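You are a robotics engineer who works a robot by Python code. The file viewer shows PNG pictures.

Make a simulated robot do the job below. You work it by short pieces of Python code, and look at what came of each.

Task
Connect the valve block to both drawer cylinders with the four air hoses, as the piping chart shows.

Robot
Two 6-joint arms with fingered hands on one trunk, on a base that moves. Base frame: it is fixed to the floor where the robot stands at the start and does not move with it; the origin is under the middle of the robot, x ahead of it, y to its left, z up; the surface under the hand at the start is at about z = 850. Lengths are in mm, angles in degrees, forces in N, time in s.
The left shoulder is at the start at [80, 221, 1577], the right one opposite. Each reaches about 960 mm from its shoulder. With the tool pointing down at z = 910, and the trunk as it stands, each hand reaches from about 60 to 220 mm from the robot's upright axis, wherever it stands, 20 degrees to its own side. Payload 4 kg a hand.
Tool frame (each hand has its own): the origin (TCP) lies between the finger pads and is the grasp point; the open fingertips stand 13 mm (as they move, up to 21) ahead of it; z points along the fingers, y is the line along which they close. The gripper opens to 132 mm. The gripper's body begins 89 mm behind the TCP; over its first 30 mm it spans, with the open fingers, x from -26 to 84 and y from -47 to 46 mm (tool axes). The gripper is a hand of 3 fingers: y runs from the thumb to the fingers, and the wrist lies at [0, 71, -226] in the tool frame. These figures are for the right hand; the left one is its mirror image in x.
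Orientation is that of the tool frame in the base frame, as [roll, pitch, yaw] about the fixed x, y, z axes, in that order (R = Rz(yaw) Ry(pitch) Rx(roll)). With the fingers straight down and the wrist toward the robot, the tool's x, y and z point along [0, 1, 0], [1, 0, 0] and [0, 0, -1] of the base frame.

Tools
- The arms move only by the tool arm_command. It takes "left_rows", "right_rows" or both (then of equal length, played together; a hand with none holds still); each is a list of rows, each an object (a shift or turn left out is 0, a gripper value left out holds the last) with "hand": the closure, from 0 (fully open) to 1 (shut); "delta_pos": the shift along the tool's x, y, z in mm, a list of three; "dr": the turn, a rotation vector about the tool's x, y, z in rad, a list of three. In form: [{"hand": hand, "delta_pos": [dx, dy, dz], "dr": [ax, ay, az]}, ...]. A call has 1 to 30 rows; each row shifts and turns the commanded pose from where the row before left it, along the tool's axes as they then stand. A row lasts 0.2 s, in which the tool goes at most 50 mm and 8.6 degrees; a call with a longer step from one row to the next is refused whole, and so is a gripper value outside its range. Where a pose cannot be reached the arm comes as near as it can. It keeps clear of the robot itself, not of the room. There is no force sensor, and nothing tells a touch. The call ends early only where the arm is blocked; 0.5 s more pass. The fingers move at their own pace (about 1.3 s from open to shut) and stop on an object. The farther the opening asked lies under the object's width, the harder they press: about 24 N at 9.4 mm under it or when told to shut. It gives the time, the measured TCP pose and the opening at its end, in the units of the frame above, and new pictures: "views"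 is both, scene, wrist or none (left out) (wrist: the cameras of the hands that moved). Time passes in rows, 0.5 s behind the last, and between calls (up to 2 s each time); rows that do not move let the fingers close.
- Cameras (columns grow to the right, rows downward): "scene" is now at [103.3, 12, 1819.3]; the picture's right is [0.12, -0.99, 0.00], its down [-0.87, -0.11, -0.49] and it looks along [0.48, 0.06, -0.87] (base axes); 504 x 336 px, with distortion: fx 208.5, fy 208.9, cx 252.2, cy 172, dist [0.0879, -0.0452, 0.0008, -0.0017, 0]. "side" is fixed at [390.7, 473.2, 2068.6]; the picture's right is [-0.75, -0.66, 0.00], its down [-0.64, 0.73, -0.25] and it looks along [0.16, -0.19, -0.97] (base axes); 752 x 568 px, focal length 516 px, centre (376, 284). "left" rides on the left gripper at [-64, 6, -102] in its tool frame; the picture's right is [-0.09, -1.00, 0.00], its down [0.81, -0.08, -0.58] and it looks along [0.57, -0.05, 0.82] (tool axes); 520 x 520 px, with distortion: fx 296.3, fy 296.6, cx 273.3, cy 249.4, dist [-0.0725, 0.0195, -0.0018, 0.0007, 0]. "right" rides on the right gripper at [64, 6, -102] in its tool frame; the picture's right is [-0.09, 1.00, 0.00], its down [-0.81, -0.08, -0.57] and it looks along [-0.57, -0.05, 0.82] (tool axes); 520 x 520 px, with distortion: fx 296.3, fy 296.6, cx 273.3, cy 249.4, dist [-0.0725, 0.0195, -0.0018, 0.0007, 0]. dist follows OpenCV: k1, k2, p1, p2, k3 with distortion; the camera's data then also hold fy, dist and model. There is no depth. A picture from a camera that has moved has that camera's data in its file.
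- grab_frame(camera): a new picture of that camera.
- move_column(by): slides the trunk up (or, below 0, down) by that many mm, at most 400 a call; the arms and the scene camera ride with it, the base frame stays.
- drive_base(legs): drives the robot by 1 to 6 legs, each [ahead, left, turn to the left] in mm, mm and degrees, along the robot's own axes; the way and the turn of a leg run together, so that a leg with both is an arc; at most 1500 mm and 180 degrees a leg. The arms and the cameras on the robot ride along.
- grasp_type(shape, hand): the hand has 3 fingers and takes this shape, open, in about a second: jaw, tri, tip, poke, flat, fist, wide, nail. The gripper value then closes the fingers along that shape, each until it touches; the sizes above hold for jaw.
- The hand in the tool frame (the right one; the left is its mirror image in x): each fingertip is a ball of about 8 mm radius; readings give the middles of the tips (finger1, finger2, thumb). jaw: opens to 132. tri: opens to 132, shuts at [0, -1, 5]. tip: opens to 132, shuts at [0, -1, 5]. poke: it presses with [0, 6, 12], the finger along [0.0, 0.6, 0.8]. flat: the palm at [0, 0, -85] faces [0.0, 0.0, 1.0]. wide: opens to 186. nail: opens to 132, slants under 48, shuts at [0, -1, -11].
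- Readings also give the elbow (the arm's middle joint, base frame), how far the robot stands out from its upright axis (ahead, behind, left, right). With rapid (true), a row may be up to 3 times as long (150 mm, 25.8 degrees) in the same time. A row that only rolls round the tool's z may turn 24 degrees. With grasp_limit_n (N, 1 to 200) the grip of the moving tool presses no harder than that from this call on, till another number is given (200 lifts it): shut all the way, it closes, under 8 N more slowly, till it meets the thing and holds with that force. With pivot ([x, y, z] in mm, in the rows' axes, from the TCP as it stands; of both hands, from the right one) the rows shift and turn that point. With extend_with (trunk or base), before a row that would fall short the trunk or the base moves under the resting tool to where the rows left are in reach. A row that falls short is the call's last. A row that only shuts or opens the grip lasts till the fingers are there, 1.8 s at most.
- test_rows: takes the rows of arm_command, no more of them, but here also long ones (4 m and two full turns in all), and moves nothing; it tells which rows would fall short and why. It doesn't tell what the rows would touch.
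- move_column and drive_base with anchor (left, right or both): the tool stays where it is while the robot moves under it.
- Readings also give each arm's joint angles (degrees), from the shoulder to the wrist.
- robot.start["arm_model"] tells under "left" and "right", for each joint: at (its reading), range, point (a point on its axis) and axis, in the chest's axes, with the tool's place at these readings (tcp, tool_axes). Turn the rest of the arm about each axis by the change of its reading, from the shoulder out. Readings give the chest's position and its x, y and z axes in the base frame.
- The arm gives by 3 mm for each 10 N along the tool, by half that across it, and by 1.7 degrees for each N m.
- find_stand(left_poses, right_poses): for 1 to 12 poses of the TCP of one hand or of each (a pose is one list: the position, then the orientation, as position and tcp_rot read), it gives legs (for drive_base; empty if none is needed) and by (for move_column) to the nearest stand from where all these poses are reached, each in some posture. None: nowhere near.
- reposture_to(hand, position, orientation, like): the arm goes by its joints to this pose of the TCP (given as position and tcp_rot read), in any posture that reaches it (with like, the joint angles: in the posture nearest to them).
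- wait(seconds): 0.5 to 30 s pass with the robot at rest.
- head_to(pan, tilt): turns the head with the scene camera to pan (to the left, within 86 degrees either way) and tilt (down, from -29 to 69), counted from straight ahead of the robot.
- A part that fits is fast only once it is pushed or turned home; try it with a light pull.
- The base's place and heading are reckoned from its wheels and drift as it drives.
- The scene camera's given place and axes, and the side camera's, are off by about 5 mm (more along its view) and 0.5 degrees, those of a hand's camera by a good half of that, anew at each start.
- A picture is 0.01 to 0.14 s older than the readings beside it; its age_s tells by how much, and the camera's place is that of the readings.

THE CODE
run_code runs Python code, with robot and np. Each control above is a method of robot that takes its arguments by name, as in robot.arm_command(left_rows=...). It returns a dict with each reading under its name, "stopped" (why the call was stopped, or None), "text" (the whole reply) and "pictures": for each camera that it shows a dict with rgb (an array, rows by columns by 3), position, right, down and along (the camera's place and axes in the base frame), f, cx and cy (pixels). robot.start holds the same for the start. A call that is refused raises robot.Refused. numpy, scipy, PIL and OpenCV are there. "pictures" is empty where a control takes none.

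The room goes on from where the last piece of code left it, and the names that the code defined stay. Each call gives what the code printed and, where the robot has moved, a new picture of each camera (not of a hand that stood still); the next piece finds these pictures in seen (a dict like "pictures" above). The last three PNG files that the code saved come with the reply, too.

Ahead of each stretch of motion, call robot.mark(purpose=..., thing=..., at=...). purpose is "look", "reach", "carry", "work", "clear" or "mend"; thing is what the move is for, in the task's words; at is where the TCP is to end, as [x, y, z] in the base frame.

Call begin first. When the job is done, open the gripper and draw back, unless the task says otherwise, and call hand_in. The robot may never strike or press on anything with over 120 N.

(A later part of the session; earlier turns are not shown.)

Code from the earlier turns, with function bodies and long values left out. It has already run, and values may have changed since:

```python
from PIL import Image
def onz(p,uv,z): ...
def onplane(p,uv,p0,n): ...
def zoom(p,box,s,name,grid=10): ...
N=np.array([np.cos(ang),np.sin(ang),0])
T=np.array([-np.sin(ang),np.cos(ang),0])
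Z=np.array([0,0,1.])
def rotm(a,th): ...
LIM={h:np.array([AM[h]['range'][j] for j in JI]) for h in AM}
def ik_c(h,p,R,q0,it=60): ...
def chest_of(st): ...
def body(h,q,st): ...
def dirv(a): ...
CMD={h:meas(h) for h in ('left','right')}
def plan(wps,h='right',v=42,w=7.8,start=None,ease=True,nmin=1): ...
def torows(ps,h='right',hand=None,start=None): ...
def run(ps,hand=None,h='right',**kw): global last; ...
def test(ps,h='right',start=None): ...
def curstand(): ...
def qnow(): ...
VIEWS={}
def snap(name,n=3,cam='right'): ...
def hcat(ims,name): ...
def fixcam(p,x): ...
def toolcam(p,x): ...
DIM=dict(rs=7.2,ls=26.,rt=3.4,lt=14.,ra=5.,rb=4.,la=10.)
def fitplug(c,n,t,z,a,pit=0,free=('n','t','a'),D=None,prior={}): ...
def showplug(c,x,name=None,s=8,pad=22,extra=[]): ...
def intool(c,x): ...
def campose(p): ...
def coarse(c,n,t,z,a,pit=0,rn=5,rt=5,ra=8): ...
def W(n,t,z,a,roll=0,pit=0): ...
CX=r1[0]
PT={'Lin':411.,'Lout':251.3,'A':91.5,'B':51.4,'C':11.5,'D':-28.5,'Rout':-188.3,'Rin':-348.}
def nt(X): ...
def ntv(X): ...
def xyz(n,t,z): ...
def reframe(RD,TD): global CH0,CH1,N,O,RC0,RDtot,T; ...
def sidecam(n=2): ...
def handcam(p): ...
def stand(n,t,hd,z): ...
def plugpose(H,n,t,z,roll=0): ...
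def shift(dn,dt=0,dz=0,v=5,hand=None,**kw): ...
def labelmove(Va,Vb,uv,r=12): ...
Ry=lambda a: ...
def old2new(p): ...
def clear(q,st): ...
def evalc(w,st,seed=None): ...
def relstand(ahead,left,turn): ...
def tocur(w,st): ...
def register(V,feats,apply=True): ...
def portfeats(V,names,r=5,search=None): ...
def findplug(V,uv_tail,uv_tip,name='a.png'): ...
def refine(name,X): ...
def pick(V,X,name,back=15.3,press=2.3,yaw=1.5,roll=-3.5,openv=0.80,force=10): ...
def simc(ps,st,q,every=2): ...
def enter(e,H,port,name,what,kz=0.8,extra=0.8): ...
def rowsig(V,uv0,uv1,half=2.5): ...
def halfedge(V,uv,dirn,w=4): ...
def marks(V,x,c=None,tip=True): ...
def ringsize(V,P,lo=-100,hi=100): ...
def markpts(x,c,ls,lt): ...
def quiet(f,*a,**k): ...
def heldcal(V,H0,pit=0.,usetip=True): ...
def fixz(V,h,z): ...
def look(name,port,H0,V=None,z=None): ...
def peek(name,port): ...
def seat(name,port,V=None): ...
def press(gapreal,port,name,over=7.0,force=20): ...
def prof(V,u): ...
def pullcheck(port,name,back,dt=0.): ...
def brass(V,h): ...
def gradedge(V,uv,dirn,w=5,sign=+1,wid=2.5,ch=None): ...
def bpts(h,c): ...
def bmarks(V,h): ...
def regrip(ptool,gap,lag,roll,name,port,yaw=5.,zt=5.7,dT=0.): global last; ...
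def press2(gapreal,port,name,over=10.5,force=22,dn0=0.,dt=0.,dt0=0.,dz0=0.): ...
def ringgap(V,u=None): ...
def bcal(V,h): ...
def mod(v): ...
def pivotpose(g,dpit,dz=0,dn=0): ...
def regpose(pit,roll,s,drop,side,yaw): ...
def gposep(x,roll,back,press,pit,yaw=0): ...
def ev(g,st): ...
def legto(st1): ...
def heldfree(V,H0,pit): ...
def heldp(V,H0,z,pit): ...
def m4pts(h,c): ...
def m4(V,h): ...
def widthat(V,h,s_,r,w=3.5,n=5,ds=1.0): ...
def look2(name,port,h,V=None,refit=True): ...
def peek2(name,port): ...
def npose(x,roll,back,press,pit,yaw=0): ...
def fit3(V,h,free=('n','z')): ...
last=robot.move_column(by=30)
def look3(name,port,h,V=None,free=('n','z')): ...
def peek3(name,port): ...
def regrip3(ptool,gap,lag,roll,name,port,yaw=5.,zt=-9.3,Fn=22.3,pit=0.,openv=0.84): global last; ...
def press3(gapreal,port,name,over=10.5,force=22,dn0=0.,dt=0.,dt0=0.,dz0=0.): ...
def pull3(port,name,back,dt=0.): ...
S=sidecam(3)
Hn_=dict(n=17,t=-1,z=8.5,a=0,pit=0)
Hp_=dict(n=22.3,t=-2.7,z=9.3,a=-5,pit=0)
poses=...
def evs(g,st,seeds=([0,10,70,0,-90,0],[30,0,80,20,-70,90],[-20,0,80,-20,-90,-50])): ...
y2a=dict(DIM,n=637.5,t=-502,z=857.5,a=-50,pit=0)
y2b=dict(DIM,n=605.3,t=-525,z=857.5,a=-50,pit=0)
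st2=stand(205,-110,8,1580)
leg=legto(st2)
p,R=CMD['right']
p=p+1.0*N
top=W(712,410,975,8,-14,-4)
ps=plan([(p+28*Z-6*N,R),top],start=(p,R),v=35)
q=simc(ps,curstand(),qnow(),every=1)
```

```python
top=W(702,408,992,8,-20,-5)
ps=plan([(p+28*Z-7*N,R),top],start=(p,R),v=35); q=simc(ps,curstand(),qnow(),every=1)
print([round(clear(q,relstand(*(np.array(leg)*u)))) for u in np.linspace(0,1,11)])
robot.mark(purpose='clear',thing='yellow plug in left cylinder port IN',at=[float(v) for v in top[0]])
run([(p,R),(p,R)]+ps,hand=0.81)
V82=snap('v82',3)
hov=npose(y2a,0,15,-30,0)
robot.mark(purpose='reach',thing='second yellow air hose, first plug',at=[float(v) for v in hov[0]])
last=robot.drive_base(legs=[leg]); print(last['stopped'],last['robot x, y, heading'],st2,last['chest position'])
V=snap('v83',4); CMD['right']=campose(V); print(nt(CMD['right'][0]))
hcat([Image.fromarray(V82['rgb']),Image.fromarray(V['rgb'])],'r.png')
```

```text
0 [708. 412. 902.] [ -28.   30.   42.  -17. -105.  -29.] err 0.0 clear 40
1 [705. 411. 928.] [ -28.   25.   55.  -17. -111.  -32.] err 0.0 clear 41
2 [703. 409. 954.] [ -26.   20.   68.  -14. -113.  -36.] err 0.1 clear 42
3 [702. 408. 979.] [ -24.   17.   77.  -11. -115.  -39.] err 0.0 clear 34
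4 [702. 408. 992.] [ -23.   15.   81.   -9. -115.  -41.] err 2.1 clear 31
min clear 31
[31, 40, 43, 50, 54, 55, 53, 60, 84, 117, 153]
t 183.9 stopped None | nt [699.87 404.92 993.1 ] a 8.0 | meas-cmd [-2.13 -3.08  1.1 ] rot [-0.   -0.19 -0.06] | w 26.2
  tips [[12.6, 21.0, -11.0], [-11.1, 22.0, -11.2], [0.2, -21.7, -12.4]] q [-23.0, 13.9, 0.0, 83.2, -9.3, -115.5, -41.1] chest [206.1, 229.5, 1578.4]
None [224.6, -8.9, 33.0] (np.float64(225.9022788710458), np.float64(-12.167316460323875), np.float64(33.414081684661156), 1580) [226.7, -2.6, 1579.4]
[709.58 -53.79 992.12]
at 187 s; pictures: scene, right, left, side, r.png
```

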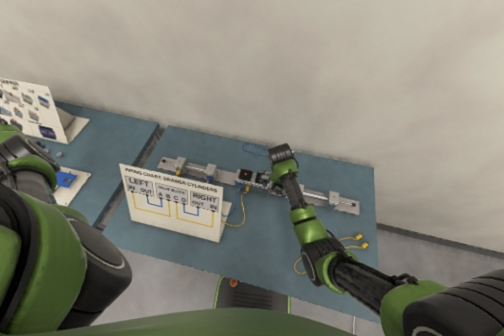

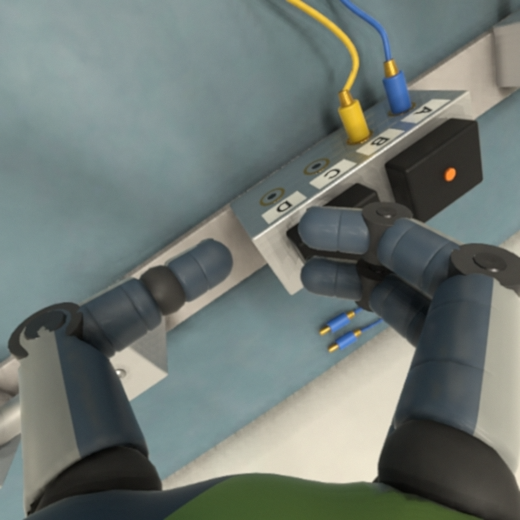

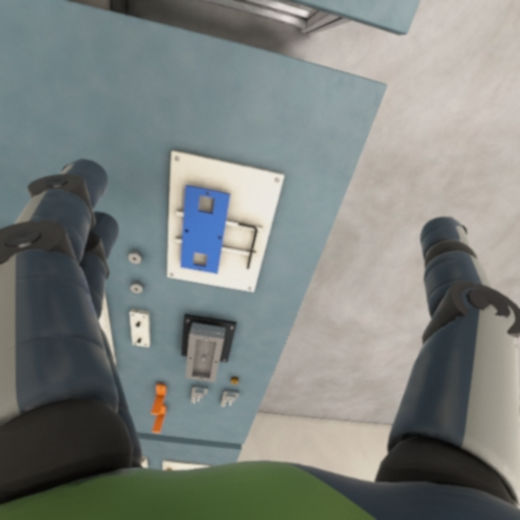

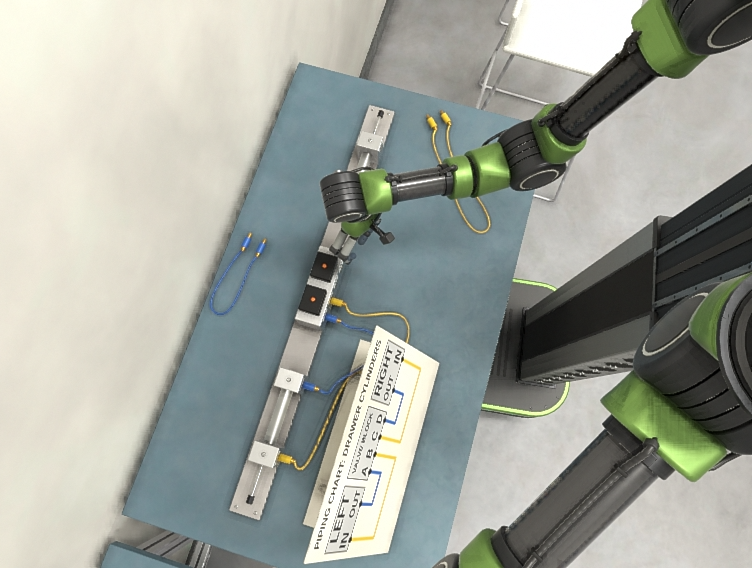

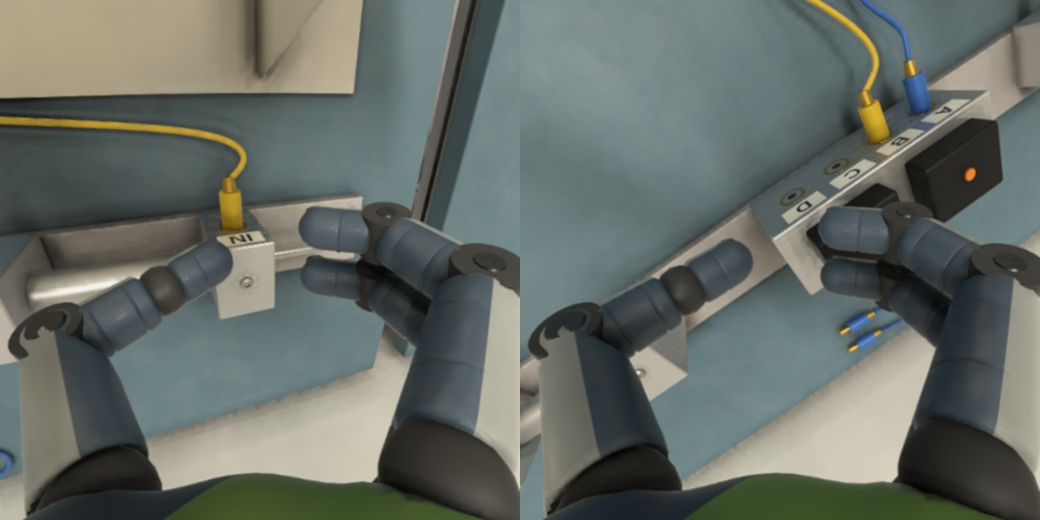

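```python
fe=portfeats(V,['C','D'],3,{'C':(316,166),'D':(272,197)}); print(fe); register(V,fe,apply=False)
c=fixcam(V,CX); sh=np.mean([onz(c,uv,q[2])-xyz(*q) for uv,q in fe],0); print(ntv(sh))
reframe(np.eye(3),np.r_[sh[:2],0])
ct=toolcam(VIEWS['v72'],CX)
for nm,uv,x0 in (('thumb ball',(227,263),0),('thumb DIP',(180,288),0),('thumb mid end',(112,320),0),('thumb MCP',(63,322),-0),('rear ball',(300,230),12),('rear DIP',(360,232),12),('rear PIP',(455,280),12)):
    print(nm,onplane(ct,uv,np.array([x0,0,0.]),np.array([1.,0,0])).round(1))
zoom(VIEWS['v72'],(20,190,510,380),3,'a.png',grid=20)
S=sidecam(3)
for uv in ((431.5,121.5),(445.5,117.5),(249,237),(263,243),(245.5,248.5),(259,255)): print(uv,nt(onz(S,uv,857.5)).round(1))
```

```text
[((316.01830985915495, 165.63098591549294), (731.3, 12.6, 899.6)), ((271.43669250646, 195.9276485788114), (731.3, -27.2, 899.6))]
rot -0.14 shift [ 5.69 -4.    0.  ] res [ 0.03 -0.06 -0.03  0.06]
[ 5.69 -4.    0.  ]
thumb ball [  0.  -15.6 -13.9]
thumb DIP [  0.  -30.9 -26.6]
thumb mid end [  0.  -50.5 -40.1]
thumb MCP [  0.  -68.2 -40. ]
rear ball [ 12.   12.9 -13.8]
rear DIP [ 12.   33.  -18.2]
rear PIP [ 12.   52.1 -45.3]
(431.5, 121.5) [ 629.5 -493.7  857.5]
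(445.5, 117.5) [ 597.2 -515.8  857.5]
(249, 237) [978.2 -52.5 857.5]
(263, 243) [939.6 -47.7 857.5]
(245.5, 248.5) [976.  -21.8 857.5]
(259, 255) [938.4 -15.6 857.5]
at 187 s; pictures: a.png
```

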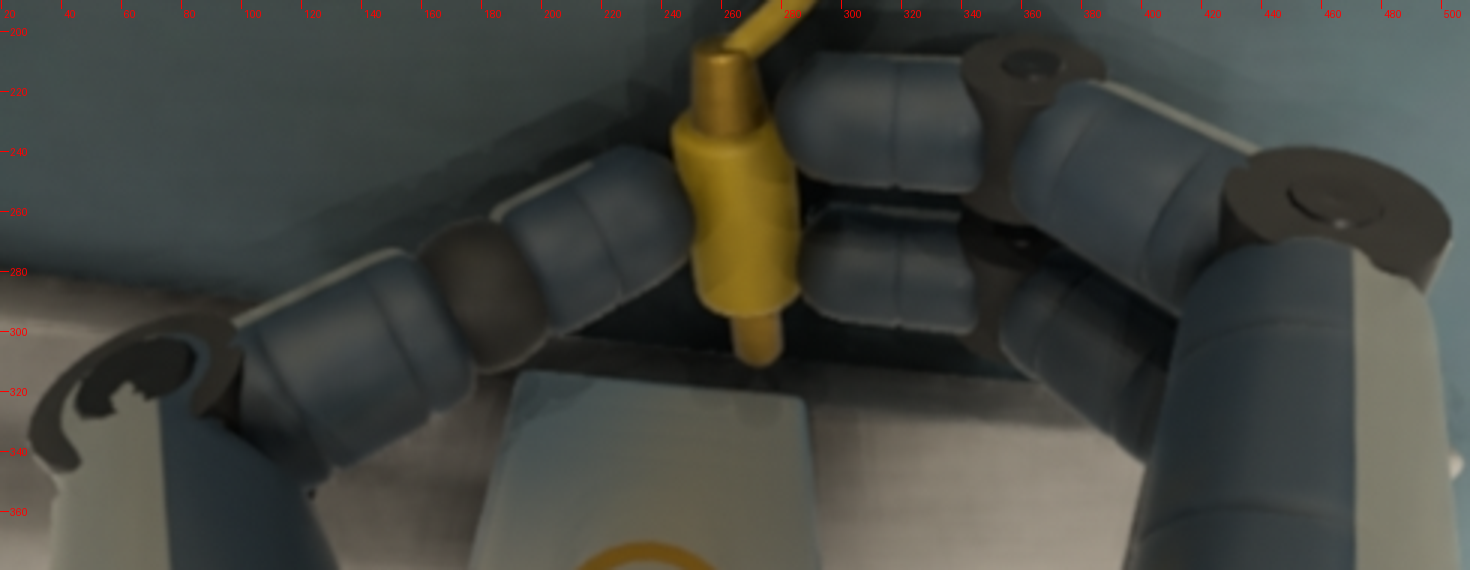

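```python
CMD['right']=campose(V)
hov=npose(y2a,0,15,-28,0)
ps=plan([W(668,-200,968,-28,-17,-3),W(636,-420,912,-45,-5),hov],v=46); simc(ps,curstand(),qnow(),every=2); test(ps+[npose(y2a,0,15,3,0)])
```

```text
0 [698. -70. 990.] [ -21.   13.   84.  -10. -115.  -42.] err 7.5 clear 166
1 [ 688. -111.  984.] [ -18.    9.   89.  -12. -115.  -45.] err 9.7 clear 202
2 [ 678. -151.  977.] [ -14.    5.   93.  -14. -115.  -47.] err 6.6 clear 238
4 [ 662. -233.  961.] [  -5.   -0.   96.  -18. -114.  -53.] err 0.0 clear 307
6 [ 649. -315.  944.] [   6.   -2.   95.  -23. -112.  -57.] err 0.0 clear 366
8 [ 639. -395.  921.] [  16.   -1.   90.  -28. -108.  -60.] err 0.0 clear 422
10 [ 630. -472.  886.] [  25.    3.   78.  -33. -102.  -60.] err 0.0 clear 446
11 [ 628. -490.  875.] [  27.    5.   73.  -34. -100.  -59.] err 0.0 clear 447
min clear 166
right hand would fall short: row 2 (row 2: joint 5 at its end (1 is at the shoulder); short by 42.0 mm and 2.0 degrees; another posture of the arm reaches the last pose; with extend_with the robot looks for a place from which the rows are in reach)
right fingertips at the last pose, as now bent (base frame): [[777.0, -153.0, 855.0], [799.0, -163.0, 855.0], [770.0, -197.0, 856.0]]
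at 187 s; pictures: scene, side
```

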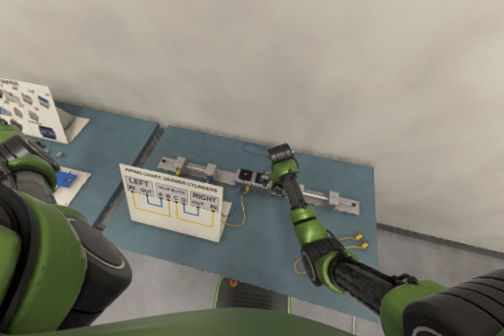

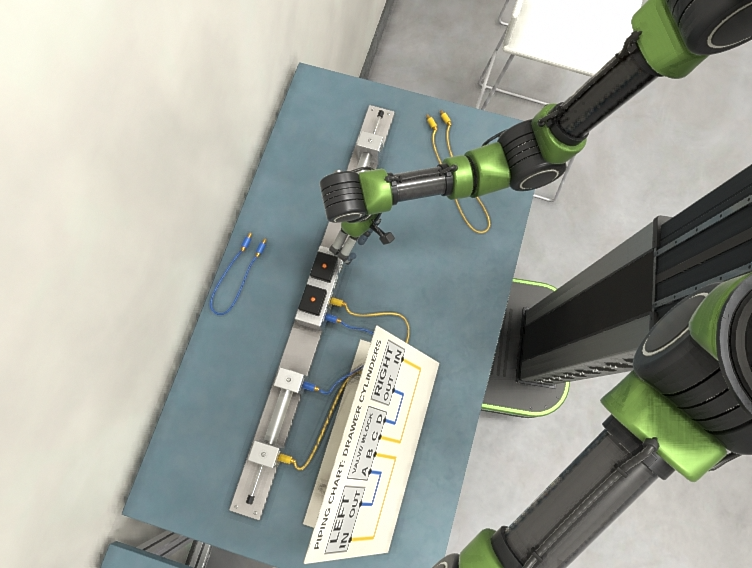

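```python
ps=plan([W(692,-95,980,-24,-23,1),W(668,-200,955,-29,-17,1),W(636,-420,908,-45,-5),hov],v=46); simc(ps,curstand(),qnow(),every=2)
r=robot.test_rows(right_rows=torows(ps+[npose(y2a,0,15,3,0)])); print(r['text'])
if 'every row is in reach' in r['text']:
    run(ps,hand=0.825)
    V=snap('v84',4); Image.fromarray(V['rgb']).resize((1040,1040),Image.LANCZOS).save('r.png')
```

```text
0 [699. -69. 987.] [ -22.   11.   86.  -11. -114.  -41.] err 0.0 clear 167
2 [ 679. -149.  967.] [ -15.    2.   94.  -15. -111.  -44.] err 0.0 clear 235
4 [ 662. -230.  949.] [  -6.   -2.   96.  -19. -111.  -49.] err 0.0 clear 293
6 [ 650. -312.  933.] [   4.   -3.   94.  -23. -109.  -54.] err 0.0 clear 357
8 [ 639. -394.  916.] [  16.   -2.   89.  -28. -107.  -59.] err 0.0 clear 420
10 [ 630. -471.  885.] [  25.    3.   78.  -33. -102.  -60.] err 0.0 clear 446
11 [ 628. -490.  875.] [  27.    5.   73.  -34. -100.  -59.] err 0.0 clear 447
min clear 167
every row is in reach
right fingertips at the last pose, as now bent (base frame): [[777.0, -153.0, 855.0], [799.0, -163.0, 855.0], [770.0, -197.0, 856.0]]
t 190.2 stopped None | nt [ 628.76 -491.66  874.6 ] a -49.8 | meas-cmd [ 0.29 -1.66 -0.5 ] rot [-0.2   0.3  -0.19] | w 22.5
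  tips [[11.9, 18.9, -11.5], [-11.6, 19.9, -10.9], [0.6, -21.7, -11.1]] q [27.8, 5.0, 0.0, 72.9, -34.1, -98.6, -59.5] chest [228.1, -5.6, 1580.8]
at 190 s; pictures: scene, right, side, r.png
```

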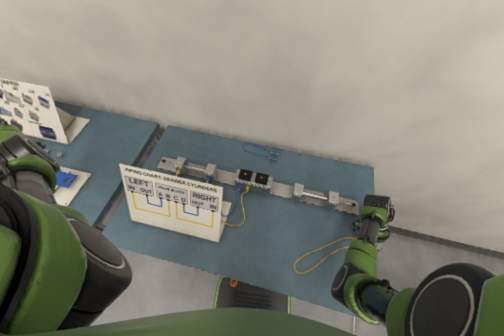

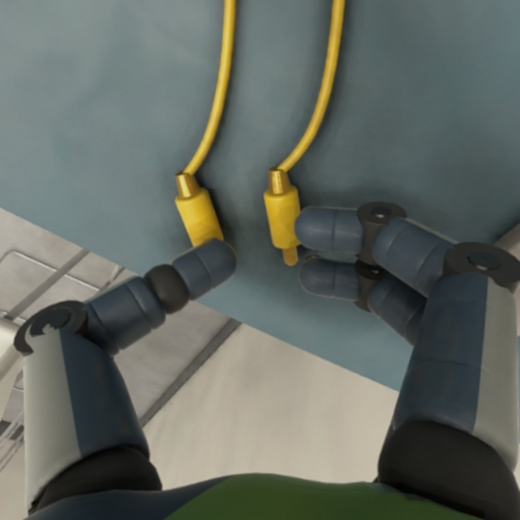

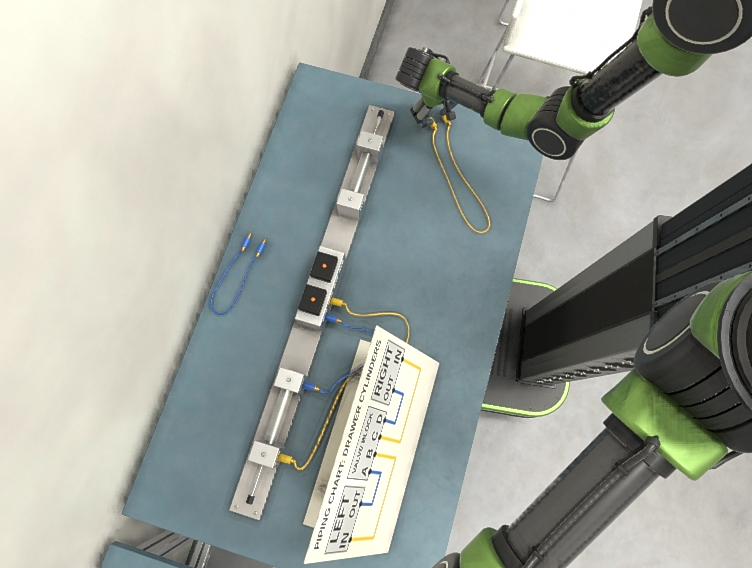

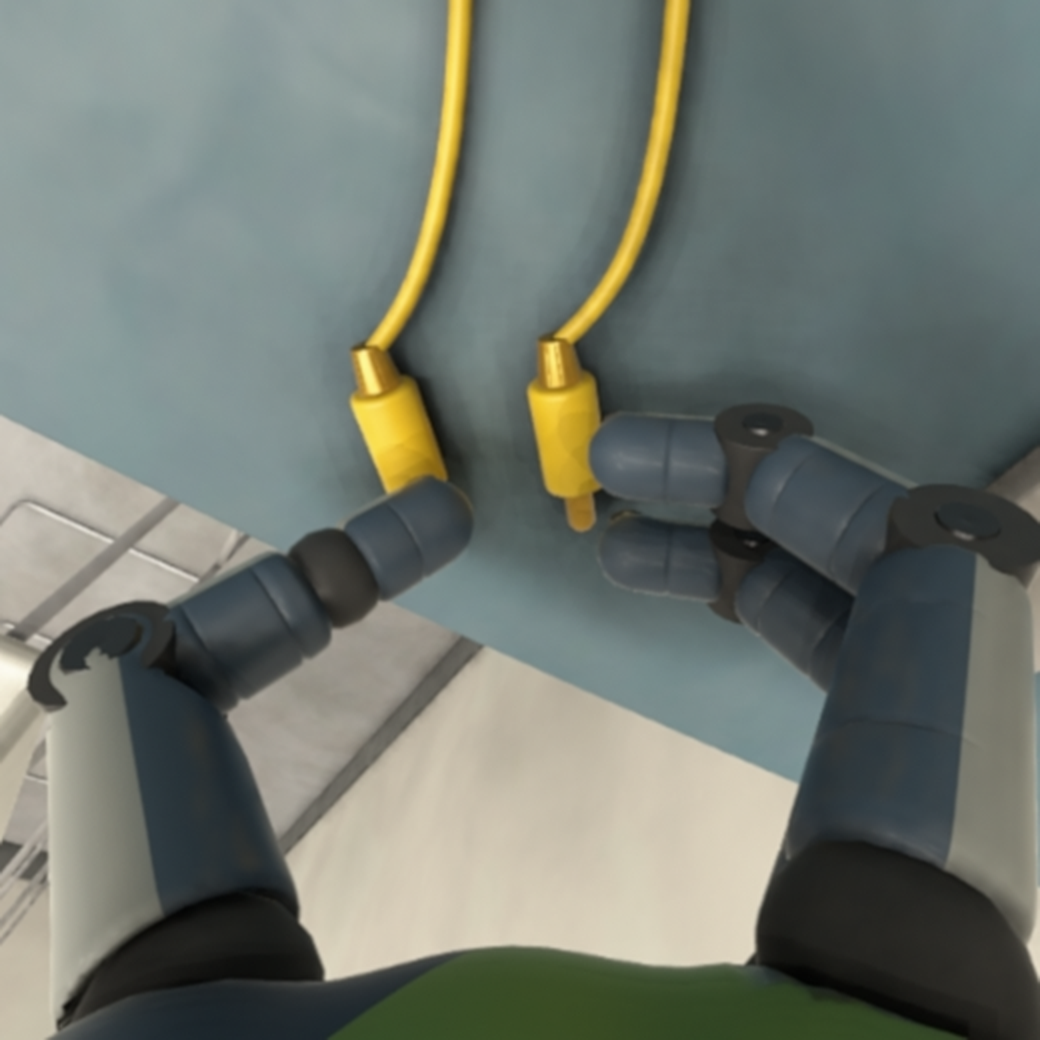

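```python
XY=findplug(V,(276,170),(291.5,265),'b.png'); c=fixcam(V,CX); print('z by size %.1f'%fitplug(c,XY['n'],XY['t'],857.5,XY['a'],free=('n','t','a','z'))['z'])
y2b=findplug(V,(185,173),(217,266),'c.png'); hcat([Image.open('c.png'),Image.open('b.png')],'a.png')
d=xyz(y2b['n'],y2b['t'],0)-xyz(XY['n'],XY['t'],0); print('neighbour axial',d@dirv(XY['a']),'lateral',d@dirv(XY['a']+90))
CMD['right']=campose(V)
def ndown(X,back=14.8,side=0.,h=5.,roll=-1.0,pit=0.,yaw=1.0,openv=0.825):
    g=npose(X,roll,back,0,pit,yaw); o=side*dirv(X['a']+90)
    run(plan([(g[0]+o+(h+9)*Z,g[1]),(g[0]+o+h*Z,g[1])],v=9,w=3,ease=False),hand=openv)
def ncheck(name,X):
    V=snap(name,4); cw=fixcam(V,CX); x=fitplug(cw,*coarse(cw,X['n'],X['t'],857.5,X['a'],rn=4,rt=4,ra=4)); y=fitplug(cw,x['n'],x['t'],857.5,x['a'],free=('n','t','a','z'))
    print('tcp',nt(campose(V)[0]),'F in tool',intool(name,x),'| by size z %.1f'%y['z'],intool(name,y)[0]); showplug(cw,x,'a.png',6,70); return V,x
ndown(XY,side=1.5,h=7)
V,X2=ncheck('v85',XY)
```

```text
{'n': 641.68, 't': -494.67, 'z': 857.5, 'a': -46.35, 'pit': 0.0, 'rs': 7.4, 'ls': 26.2, 'rt': 3.25, 'lt': 13.7, 'ra': 5.0, 'rb': 3.7, 'la': 10.0, 'rms': 0.33}
z by size 855.9
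{'n': 610.09, 't': -517.39, 'z': 857.5, 'a': -45.13, 'pit': 0.0, 'rs': 7.4, 'ls': 26.2, 'rt': 3.25, 'lt': 13.7, 'ra': 5.0, 'rb': 3.7, 'la': 10.0, 'rms': 0.28}
neighbour axial -5.366111910586602 lateral -38.5345215037797
t 191.3 stopped None | nt [ 634.07 -484.22  856.5 ] a -45.8 | meas-cmd [ 0.82 -1.99  2.08] rot [ 0.   -0.11  0.46] | w 22.5
  tips [[11.9, 18.9, -11.5], [-11.6, 19.9, -10.9], [0.6, -21.7, -11.1]] q [26.4, 5.1, 0.0, 69.6, -34.3, -93.8, -59.4] chest [228.1, -5.6, 1580.8]
tcp [ 633.98 -484.48  855.7 ] F in tool (array([-14.54,  -2.17,  -1.76]), array([-1.  , -0.02,  0.  ])) | by size z 856.9 [-14.97  -2.22  -1.16]
at 191 s; pictures: scene, right, side, b.png, c.png, a.png
```

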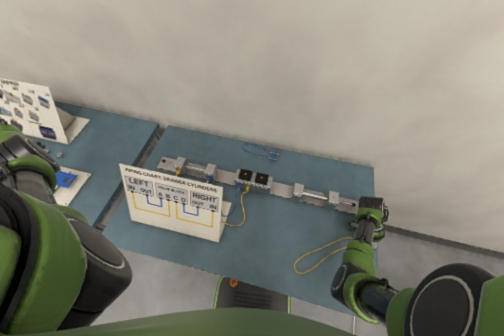

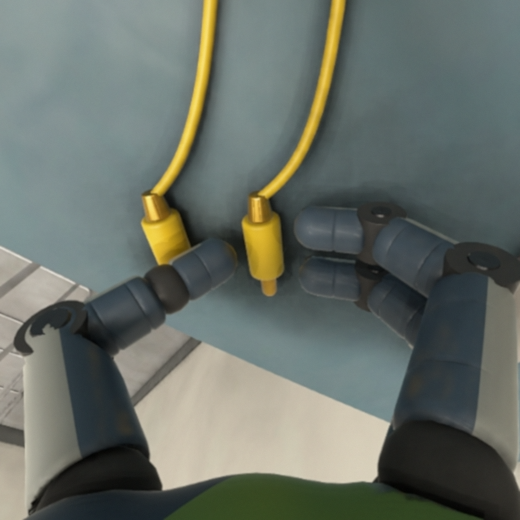

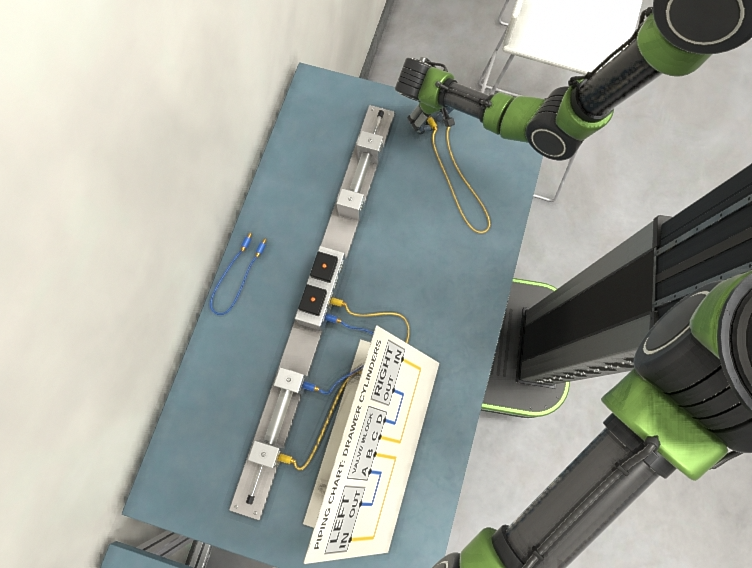

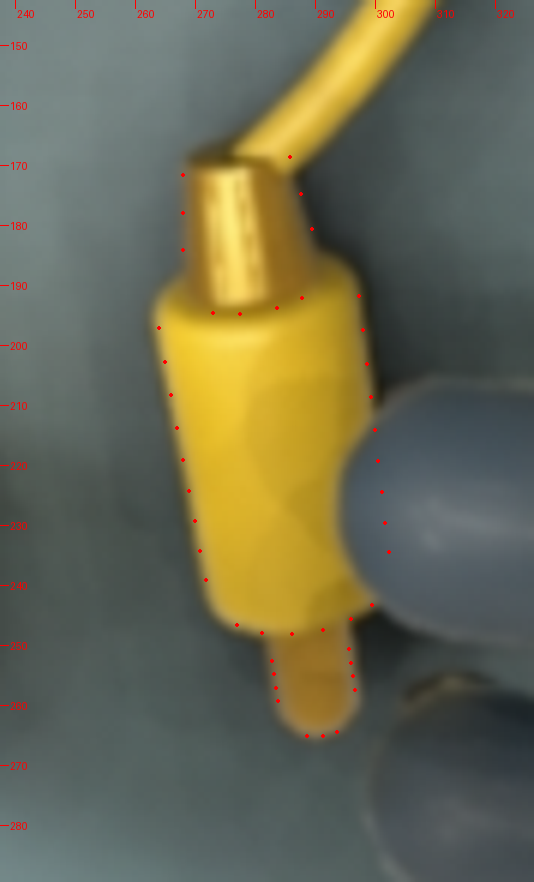

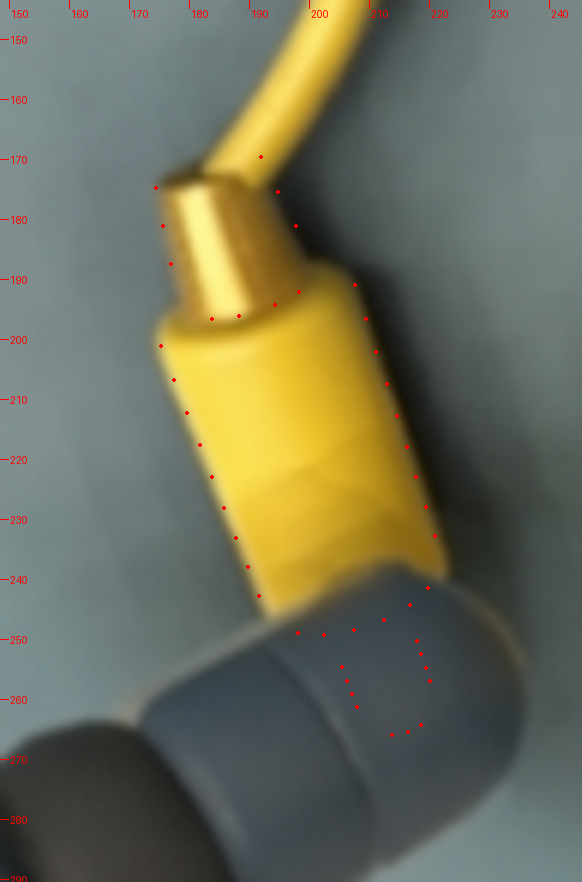

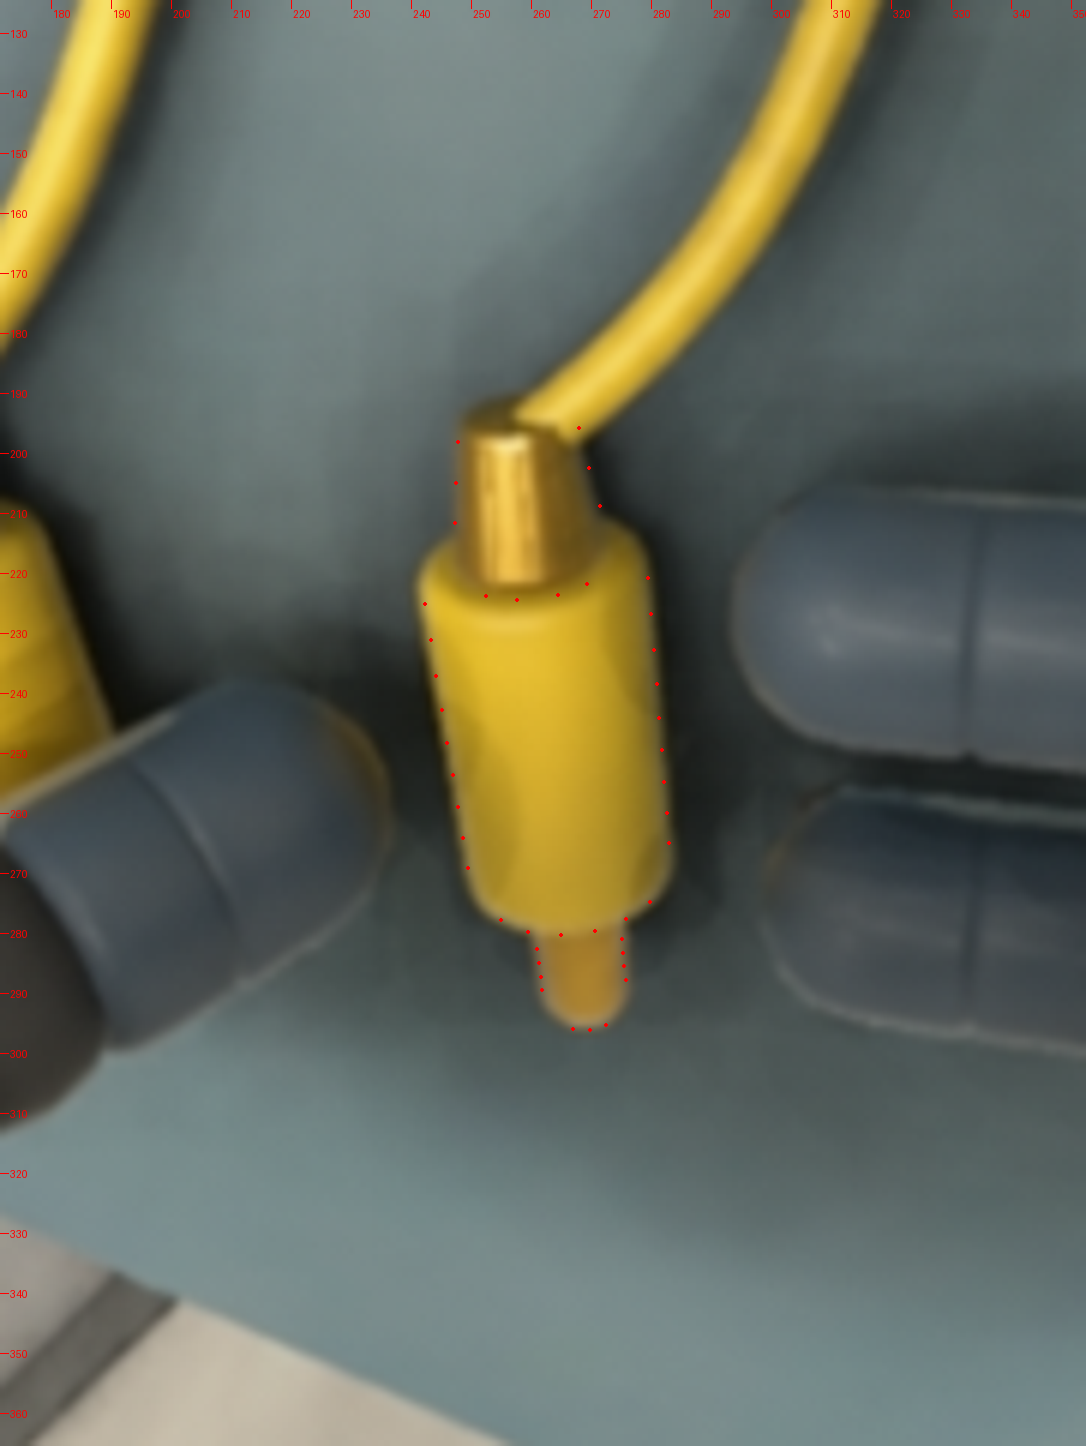

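```python
def nclose(name,X,down,db=0.,side=0.,openv=0.825,pit=0.):
    p,R=CMD['right']; b=-db*dirv(X['a'])+side*dirv(X['a']+90); g=(p-down*Z+b,R)
    run([(p-down/2*Z+b,R),g,g],hand=openv)
    run([g],hand=1.0,grasp_limit_n=5)
    V=snap(name,4); h=fit3(V,dict(DIM,n=16,t=-1,z=8.5,a=-0.5,pit=pit)); showplug(handcam(V),h,'a.png',6,40); return V,h
V,H=nclose('v86',X2,10.3,db=0.5,side=1.0)
```

```text
t 192.2 stopped None | nt [ 634.55 -483.67  848.  ] a -45.8 | meas-cmd [ 0.91 -2.49  3.88] rot [ 0.2  -0.41  0.46] | w 23.6
  tips [[11.9, 18.9, -11.5], [-11.6, 19.9, -10.9], [0.6, -20.0, -12.4]] q [26.1, 5.9, 0.0, 67.0, -34.4, -92.6, -58.2] chest [227.3, -5.2, 1580.0]
t 193.2 stopped None | nt [ 634.17 -482.38  846.8 ] a -45.6 | meas-cmd [ 0.53 -1.2   2.68] rot [ 0.3  -0.1   0.26] | w 13.8
  tips [[11.4, 13.3, -11.2], [-12.0, 13.2, -11.3], [0.4, -15.5, -13.5]] q [26.1, 6.0, 0.0, 66.8, -34.3, -92.5, -58.2] chest [227.5, -5.3, 1580.7]
{'n': 16.45, 't': -1.84, 'z': 9.23, 'a': -0.43, 'pit': 0.0} marks [210.14 237.76 295.87 310.53] res [ 0.19 -0.23 -0.21  0.27]
at 193 s; pictures: scene, right, side, a.png
```

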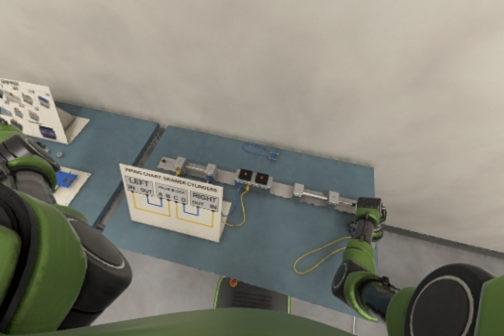

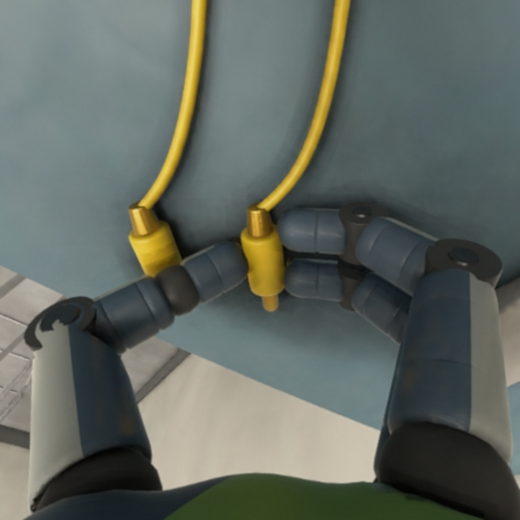

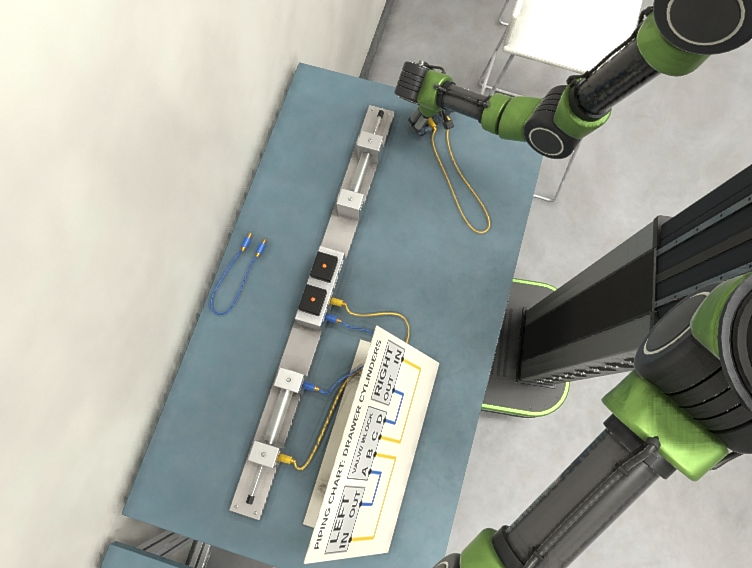

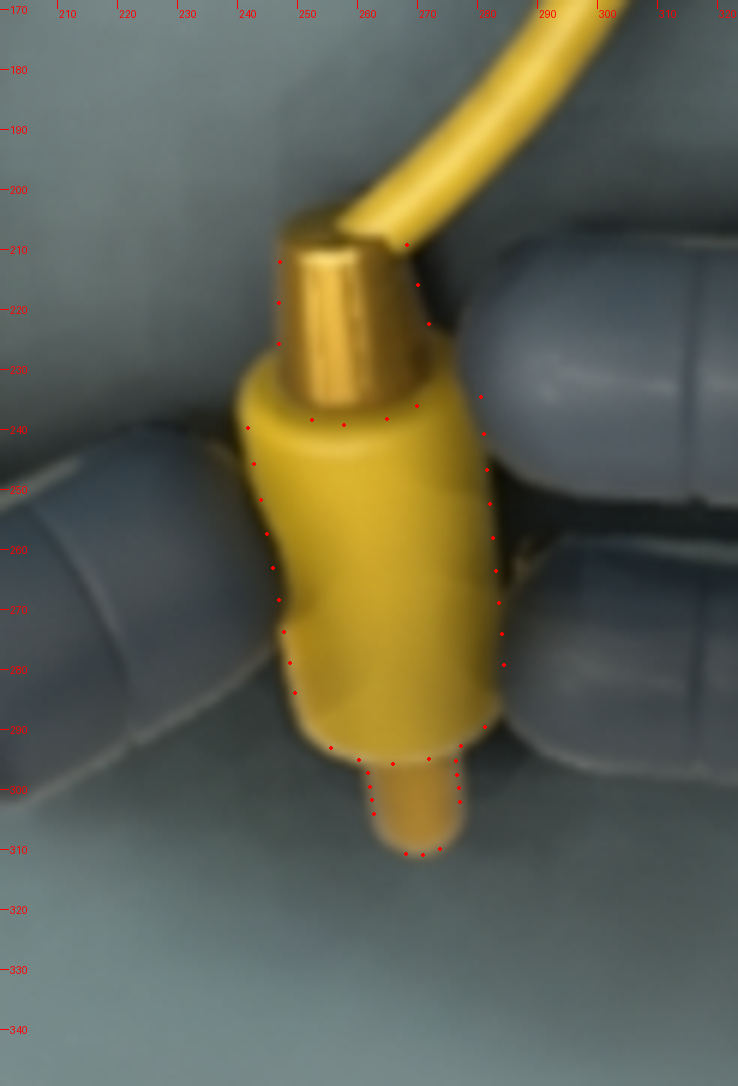

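```python
p0,R0=campose(V); CMD['right']=(p0-2.5*Z,R0)
goal=plugpose(H,708,PT['C'],899.5,-27); print(nt(goal[0]))
wps=[(p0+6*Z,R0),(p0+22*Z+4*T,R0),W(645,-380,905,-34,-8),W(662,-150,912,-10,-22),(goal[0]-14*N-22*T+6*Z,goal[1]),goal]
ps=plan(wps,v=44); ps=[(p0+2*Z,R0)]+ps[0:]; simc(ps,curstand(),qnow(),every=1)
r=robot.test_rows(right_rows=torows(ps+[(goal[0]+42*N,goal[1])])); print(r['text'])
```

```text
[691.54  18.32 892.05]
0 [ 634. -482.  849.] [ 26.   6.  67. -35. -94. -58.] err 0.1 clear 445
1 [ 634. -479.  865.] [ 26.   5.  72. -35. -96. -60.] err 0.0 clear 445
2 [ 637. -448.  890.] [ 22.   1.  81. -33. -99. -64.] err 0.0 clear 439
3 [ 642. -409.  901.] [  17.   -1.   86.  -30. -101.  -64.] err 0.0 clear 426
4 [ 646. -368.  906.] [  12.   -2.   89.  -28. -101.  -64.] err 0.0 clear 400
5 [ 649. -326.  908.] [   7.   -3.   90.  -25. -101.  -63.] err 0.0 clear 368
6 [ 652. -285.  910.] [   2.   -3.   90.  -23. -101.  -62.] err 0.0 clear 337
7 [ 655. -244.  911.] [  -3.   -3.   90.  -20. -100.  -61.] err 0.0 clear 306
8 [ 658. -202.  912.] [ -8.  -2.  89. -18. -99. -60.] err 0.0 clear 274
9 [ 661. -161.  912.] [-13.  -0.  87. -16. -97. -59.] err 0.0 clear 243
10 [ 663. -119.  911.] [-18.   2.  84. -14. -96. -57.] err 0.0 clear 210
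11 [664. -78. 908.] [-22.   5.  80. -13. -95. -55.] err 0.0 clear 176
12 [667. -37. 903.] [-26.   9.  75. -12. -92. -54.] err 0.0 clear 143
13 [680.   2. 897.] [-28.  15.  66. -11. -88. -53.] err 0.0 clear 117
14 [692.  18. 892.] [-29.  18.  59. -11. -86. -52.] err 0.0 clear 108
min clear 108
every row is in reach
right fingertips at the last pose, as now bent (base frame): [[640.0, 328.0, 911.0], [662.0, 339.0, 911.0], [663.0, 310.0, 901.0]]
at 193 s; pictures: scene, side
```

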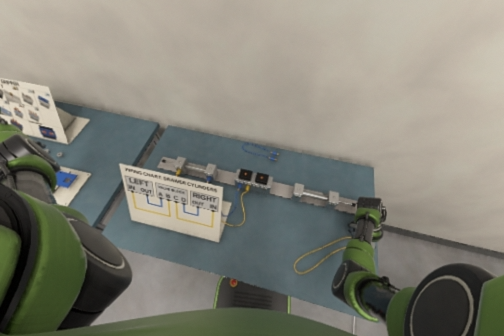

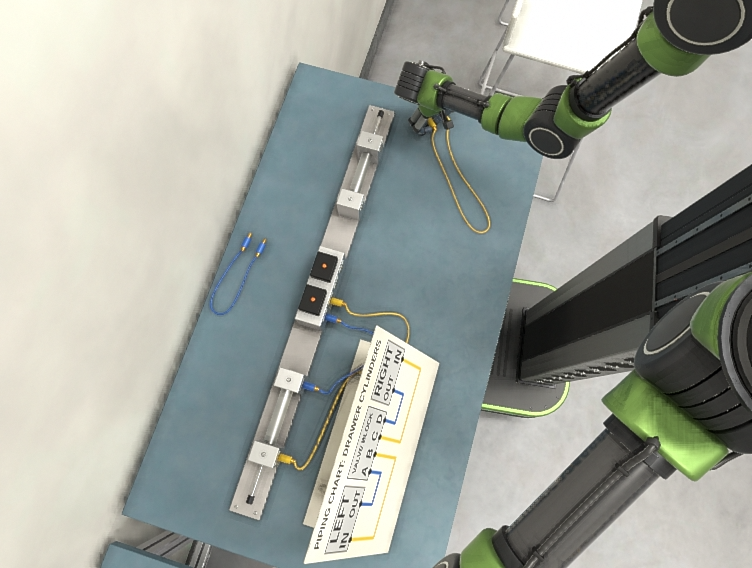

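```python
wps=[(p0+22*Z+1*T,R0),W(648,-410,925,-36,-10),W(664,-170,938,-12,-23),(goal[0]-14*N-24*T+10*Z,goal[1]),goal]
ps=[(p0+3*Z,R0)]+plan(wps,v=38,start=(p0+3*Z,R0)); simc(ps,curstand(),qnow(),every=3)
r=robot.test_rows(right_rows=torows(ps)); print(r['text'])
if 'every row is in reach' in r['text']:
    robot.mark(purpose='carry',thing='second yellow air hose, first plug, to valve block port C',at=[float(v) for v in goal[0]])
    run(ps,grasp_limit_n=12)
    V,H2,e=look3('v87','C',H)
```

```text
0 [ 634. -482.  850.] [ 26.   6.  68. -35. -94. -58.] err 0.1 clear 445
3 [ 644. -431.  919.] [  22.   -1.   89.  -30. -101.  -68.] err 0.0 clear 439
6 [ 656. -322.  933.] [   8.   -4.   95.  -23. -103.  -67.] err 0.0 clear 379
9 [ 661. -211.  938.] [  -6.   -3.   95.  -17. -102.  -63.] err 0.0 clear 294
12 [ 664. -100.  929.] [-19.   3.  87. -13. -98. -57.] err 0.0 clear 201
15 [682.   4. 899.] [-28.  15.  66. -11. -88. -53.] err 0.0 clear 117
16 [692.  18. 892.] [-29.  18.  59. -11. -86. -52.] err 0.0 clear 108
min clear 108
every row is in reach
right fingertips at the last pose, as now bent (base frame): [[603.0, 310.0, 911.0], [624.0, 321.0, 911.0], [625.0, 292.0, 901.0]]
t 197.6 stopped None | nt [691.72  16.94 893.6 ] a 0.4 | meas-cmd [ 0.18 -1.38  1.55] rot [-0.   -0.18 -0.09] | w 12.0
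  tips [[11.4, 13.3, -11.2], [-12.0, 13.2, -11.3], [0.4, -14.1, -12.8]] q [-29.5, 17.1, 0.0, 61.5, -10.6, -86.2, -51.9] chest [226.9, -2.8, 1580.2]
{'n': 17.39, 't': -1.48, 'z': 7.76, 'a': -0.4, 'pit': 0.0} marks [210.38 237.81 295.28 309.21] res [ 0.32 -0.38 -0.49  0.59]
port [733.39  12.42 898.44] in tool [-41.3   -2.62  -7.03] ring px [271.5  319.82] sd 0.025 dir deg [0.13 0.16] tip-hole [-10.24   0.52   1.06]
at 198 s; pictures: scene, right, side, a.png
```

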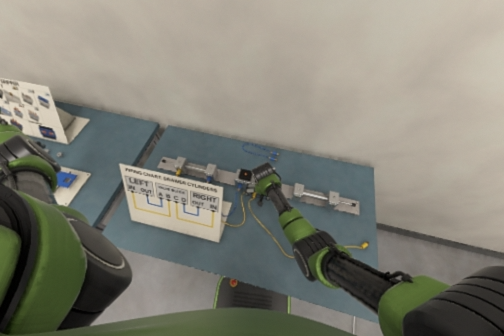

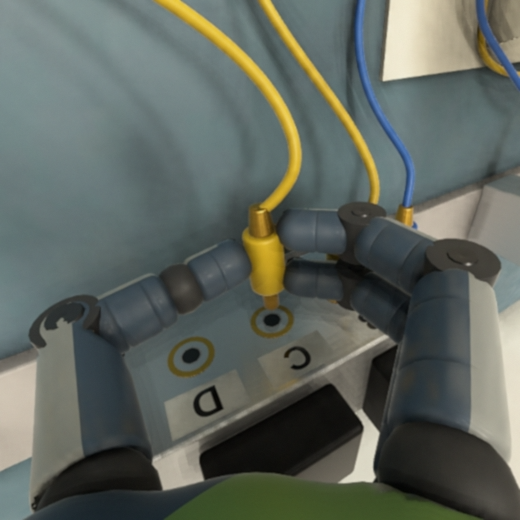

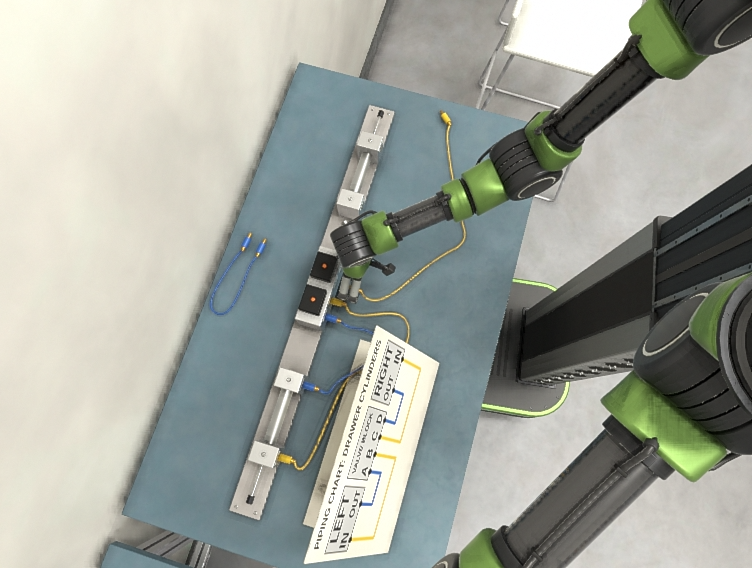

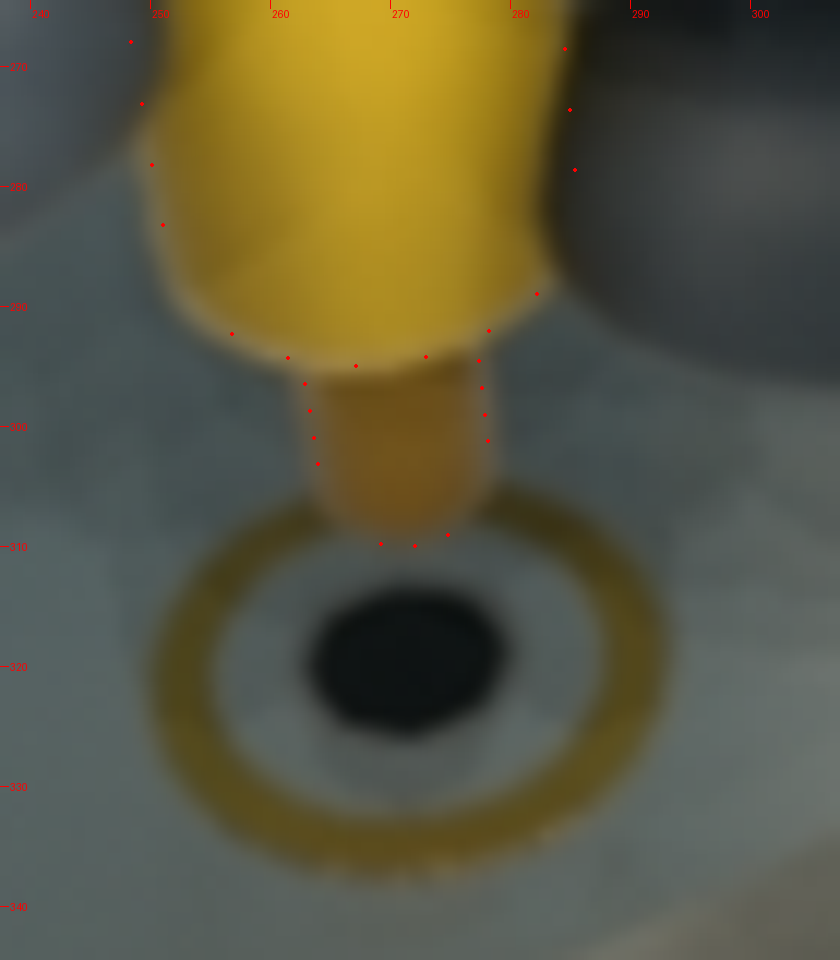

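```python
H=dict(H2,pit=-1.5,z=8.55)
V,H,e=look3('v87','C',H,V=V,free=('n',))
robot.mark(purpose='work',thing='push the yellow plug into port C',at=[float(v) for v in CMD['right'][0]+23*N])
shift(-e[0]-2.6,-e[1],-e[2]+0.0)
V,H,e=look3('v88','C',H,free=('n',))
```

```text
{'n': 16.43, 't': -1.36, 'z': 8.55, 'a': -0.65, 'pit': -1.5} marks [210.34 237.79 295.25 309.2 ] res [ 0.49 -0.07 -0.53 -0.1 ]
port [733.39  12.42 898.44] in tool [-41.3   -2.62  -7.03] ring px [271.5  319.82] sd 0.025 dir deg [ 0.58 -1.29] tip-hole [-11.21   0.37   1.47]
t 199.6 stopped None | nt [698.6   17.43 894.4 ] a 0.4 | meas-cmd [-1.55 -0.51  3.81] rot [-0.   -0.18 -0.09] | w 12.0
  tips [[11.4, 13.3, -11.2], [-12.0, 13.2, -11.3], [0.4, -14.1, -12.8]] q [-29.0, 18.3, 0.0, 59.8, -10.7, -85.5, -52.3] chest [226.8, -3.0, 1580.2]
{'n': 16.44, 't': -1.36, 'z': 8.55, 'a': -0.62, 'pit': -1.5} marks [210.36 237.62 295.29 309.53] res [ 0.5   0.12 -0.54 -0.41]
port [732.6   12.57 899.75] in tool [-33.77  -2.35  -6.85] ring px [270.47 308.63] sd 0.030 dir deg [ 0.55 -1.22] tip-hole [-3.66  0.11  1.55]
at 200 s; pictures: scene, right, side, a.png
```

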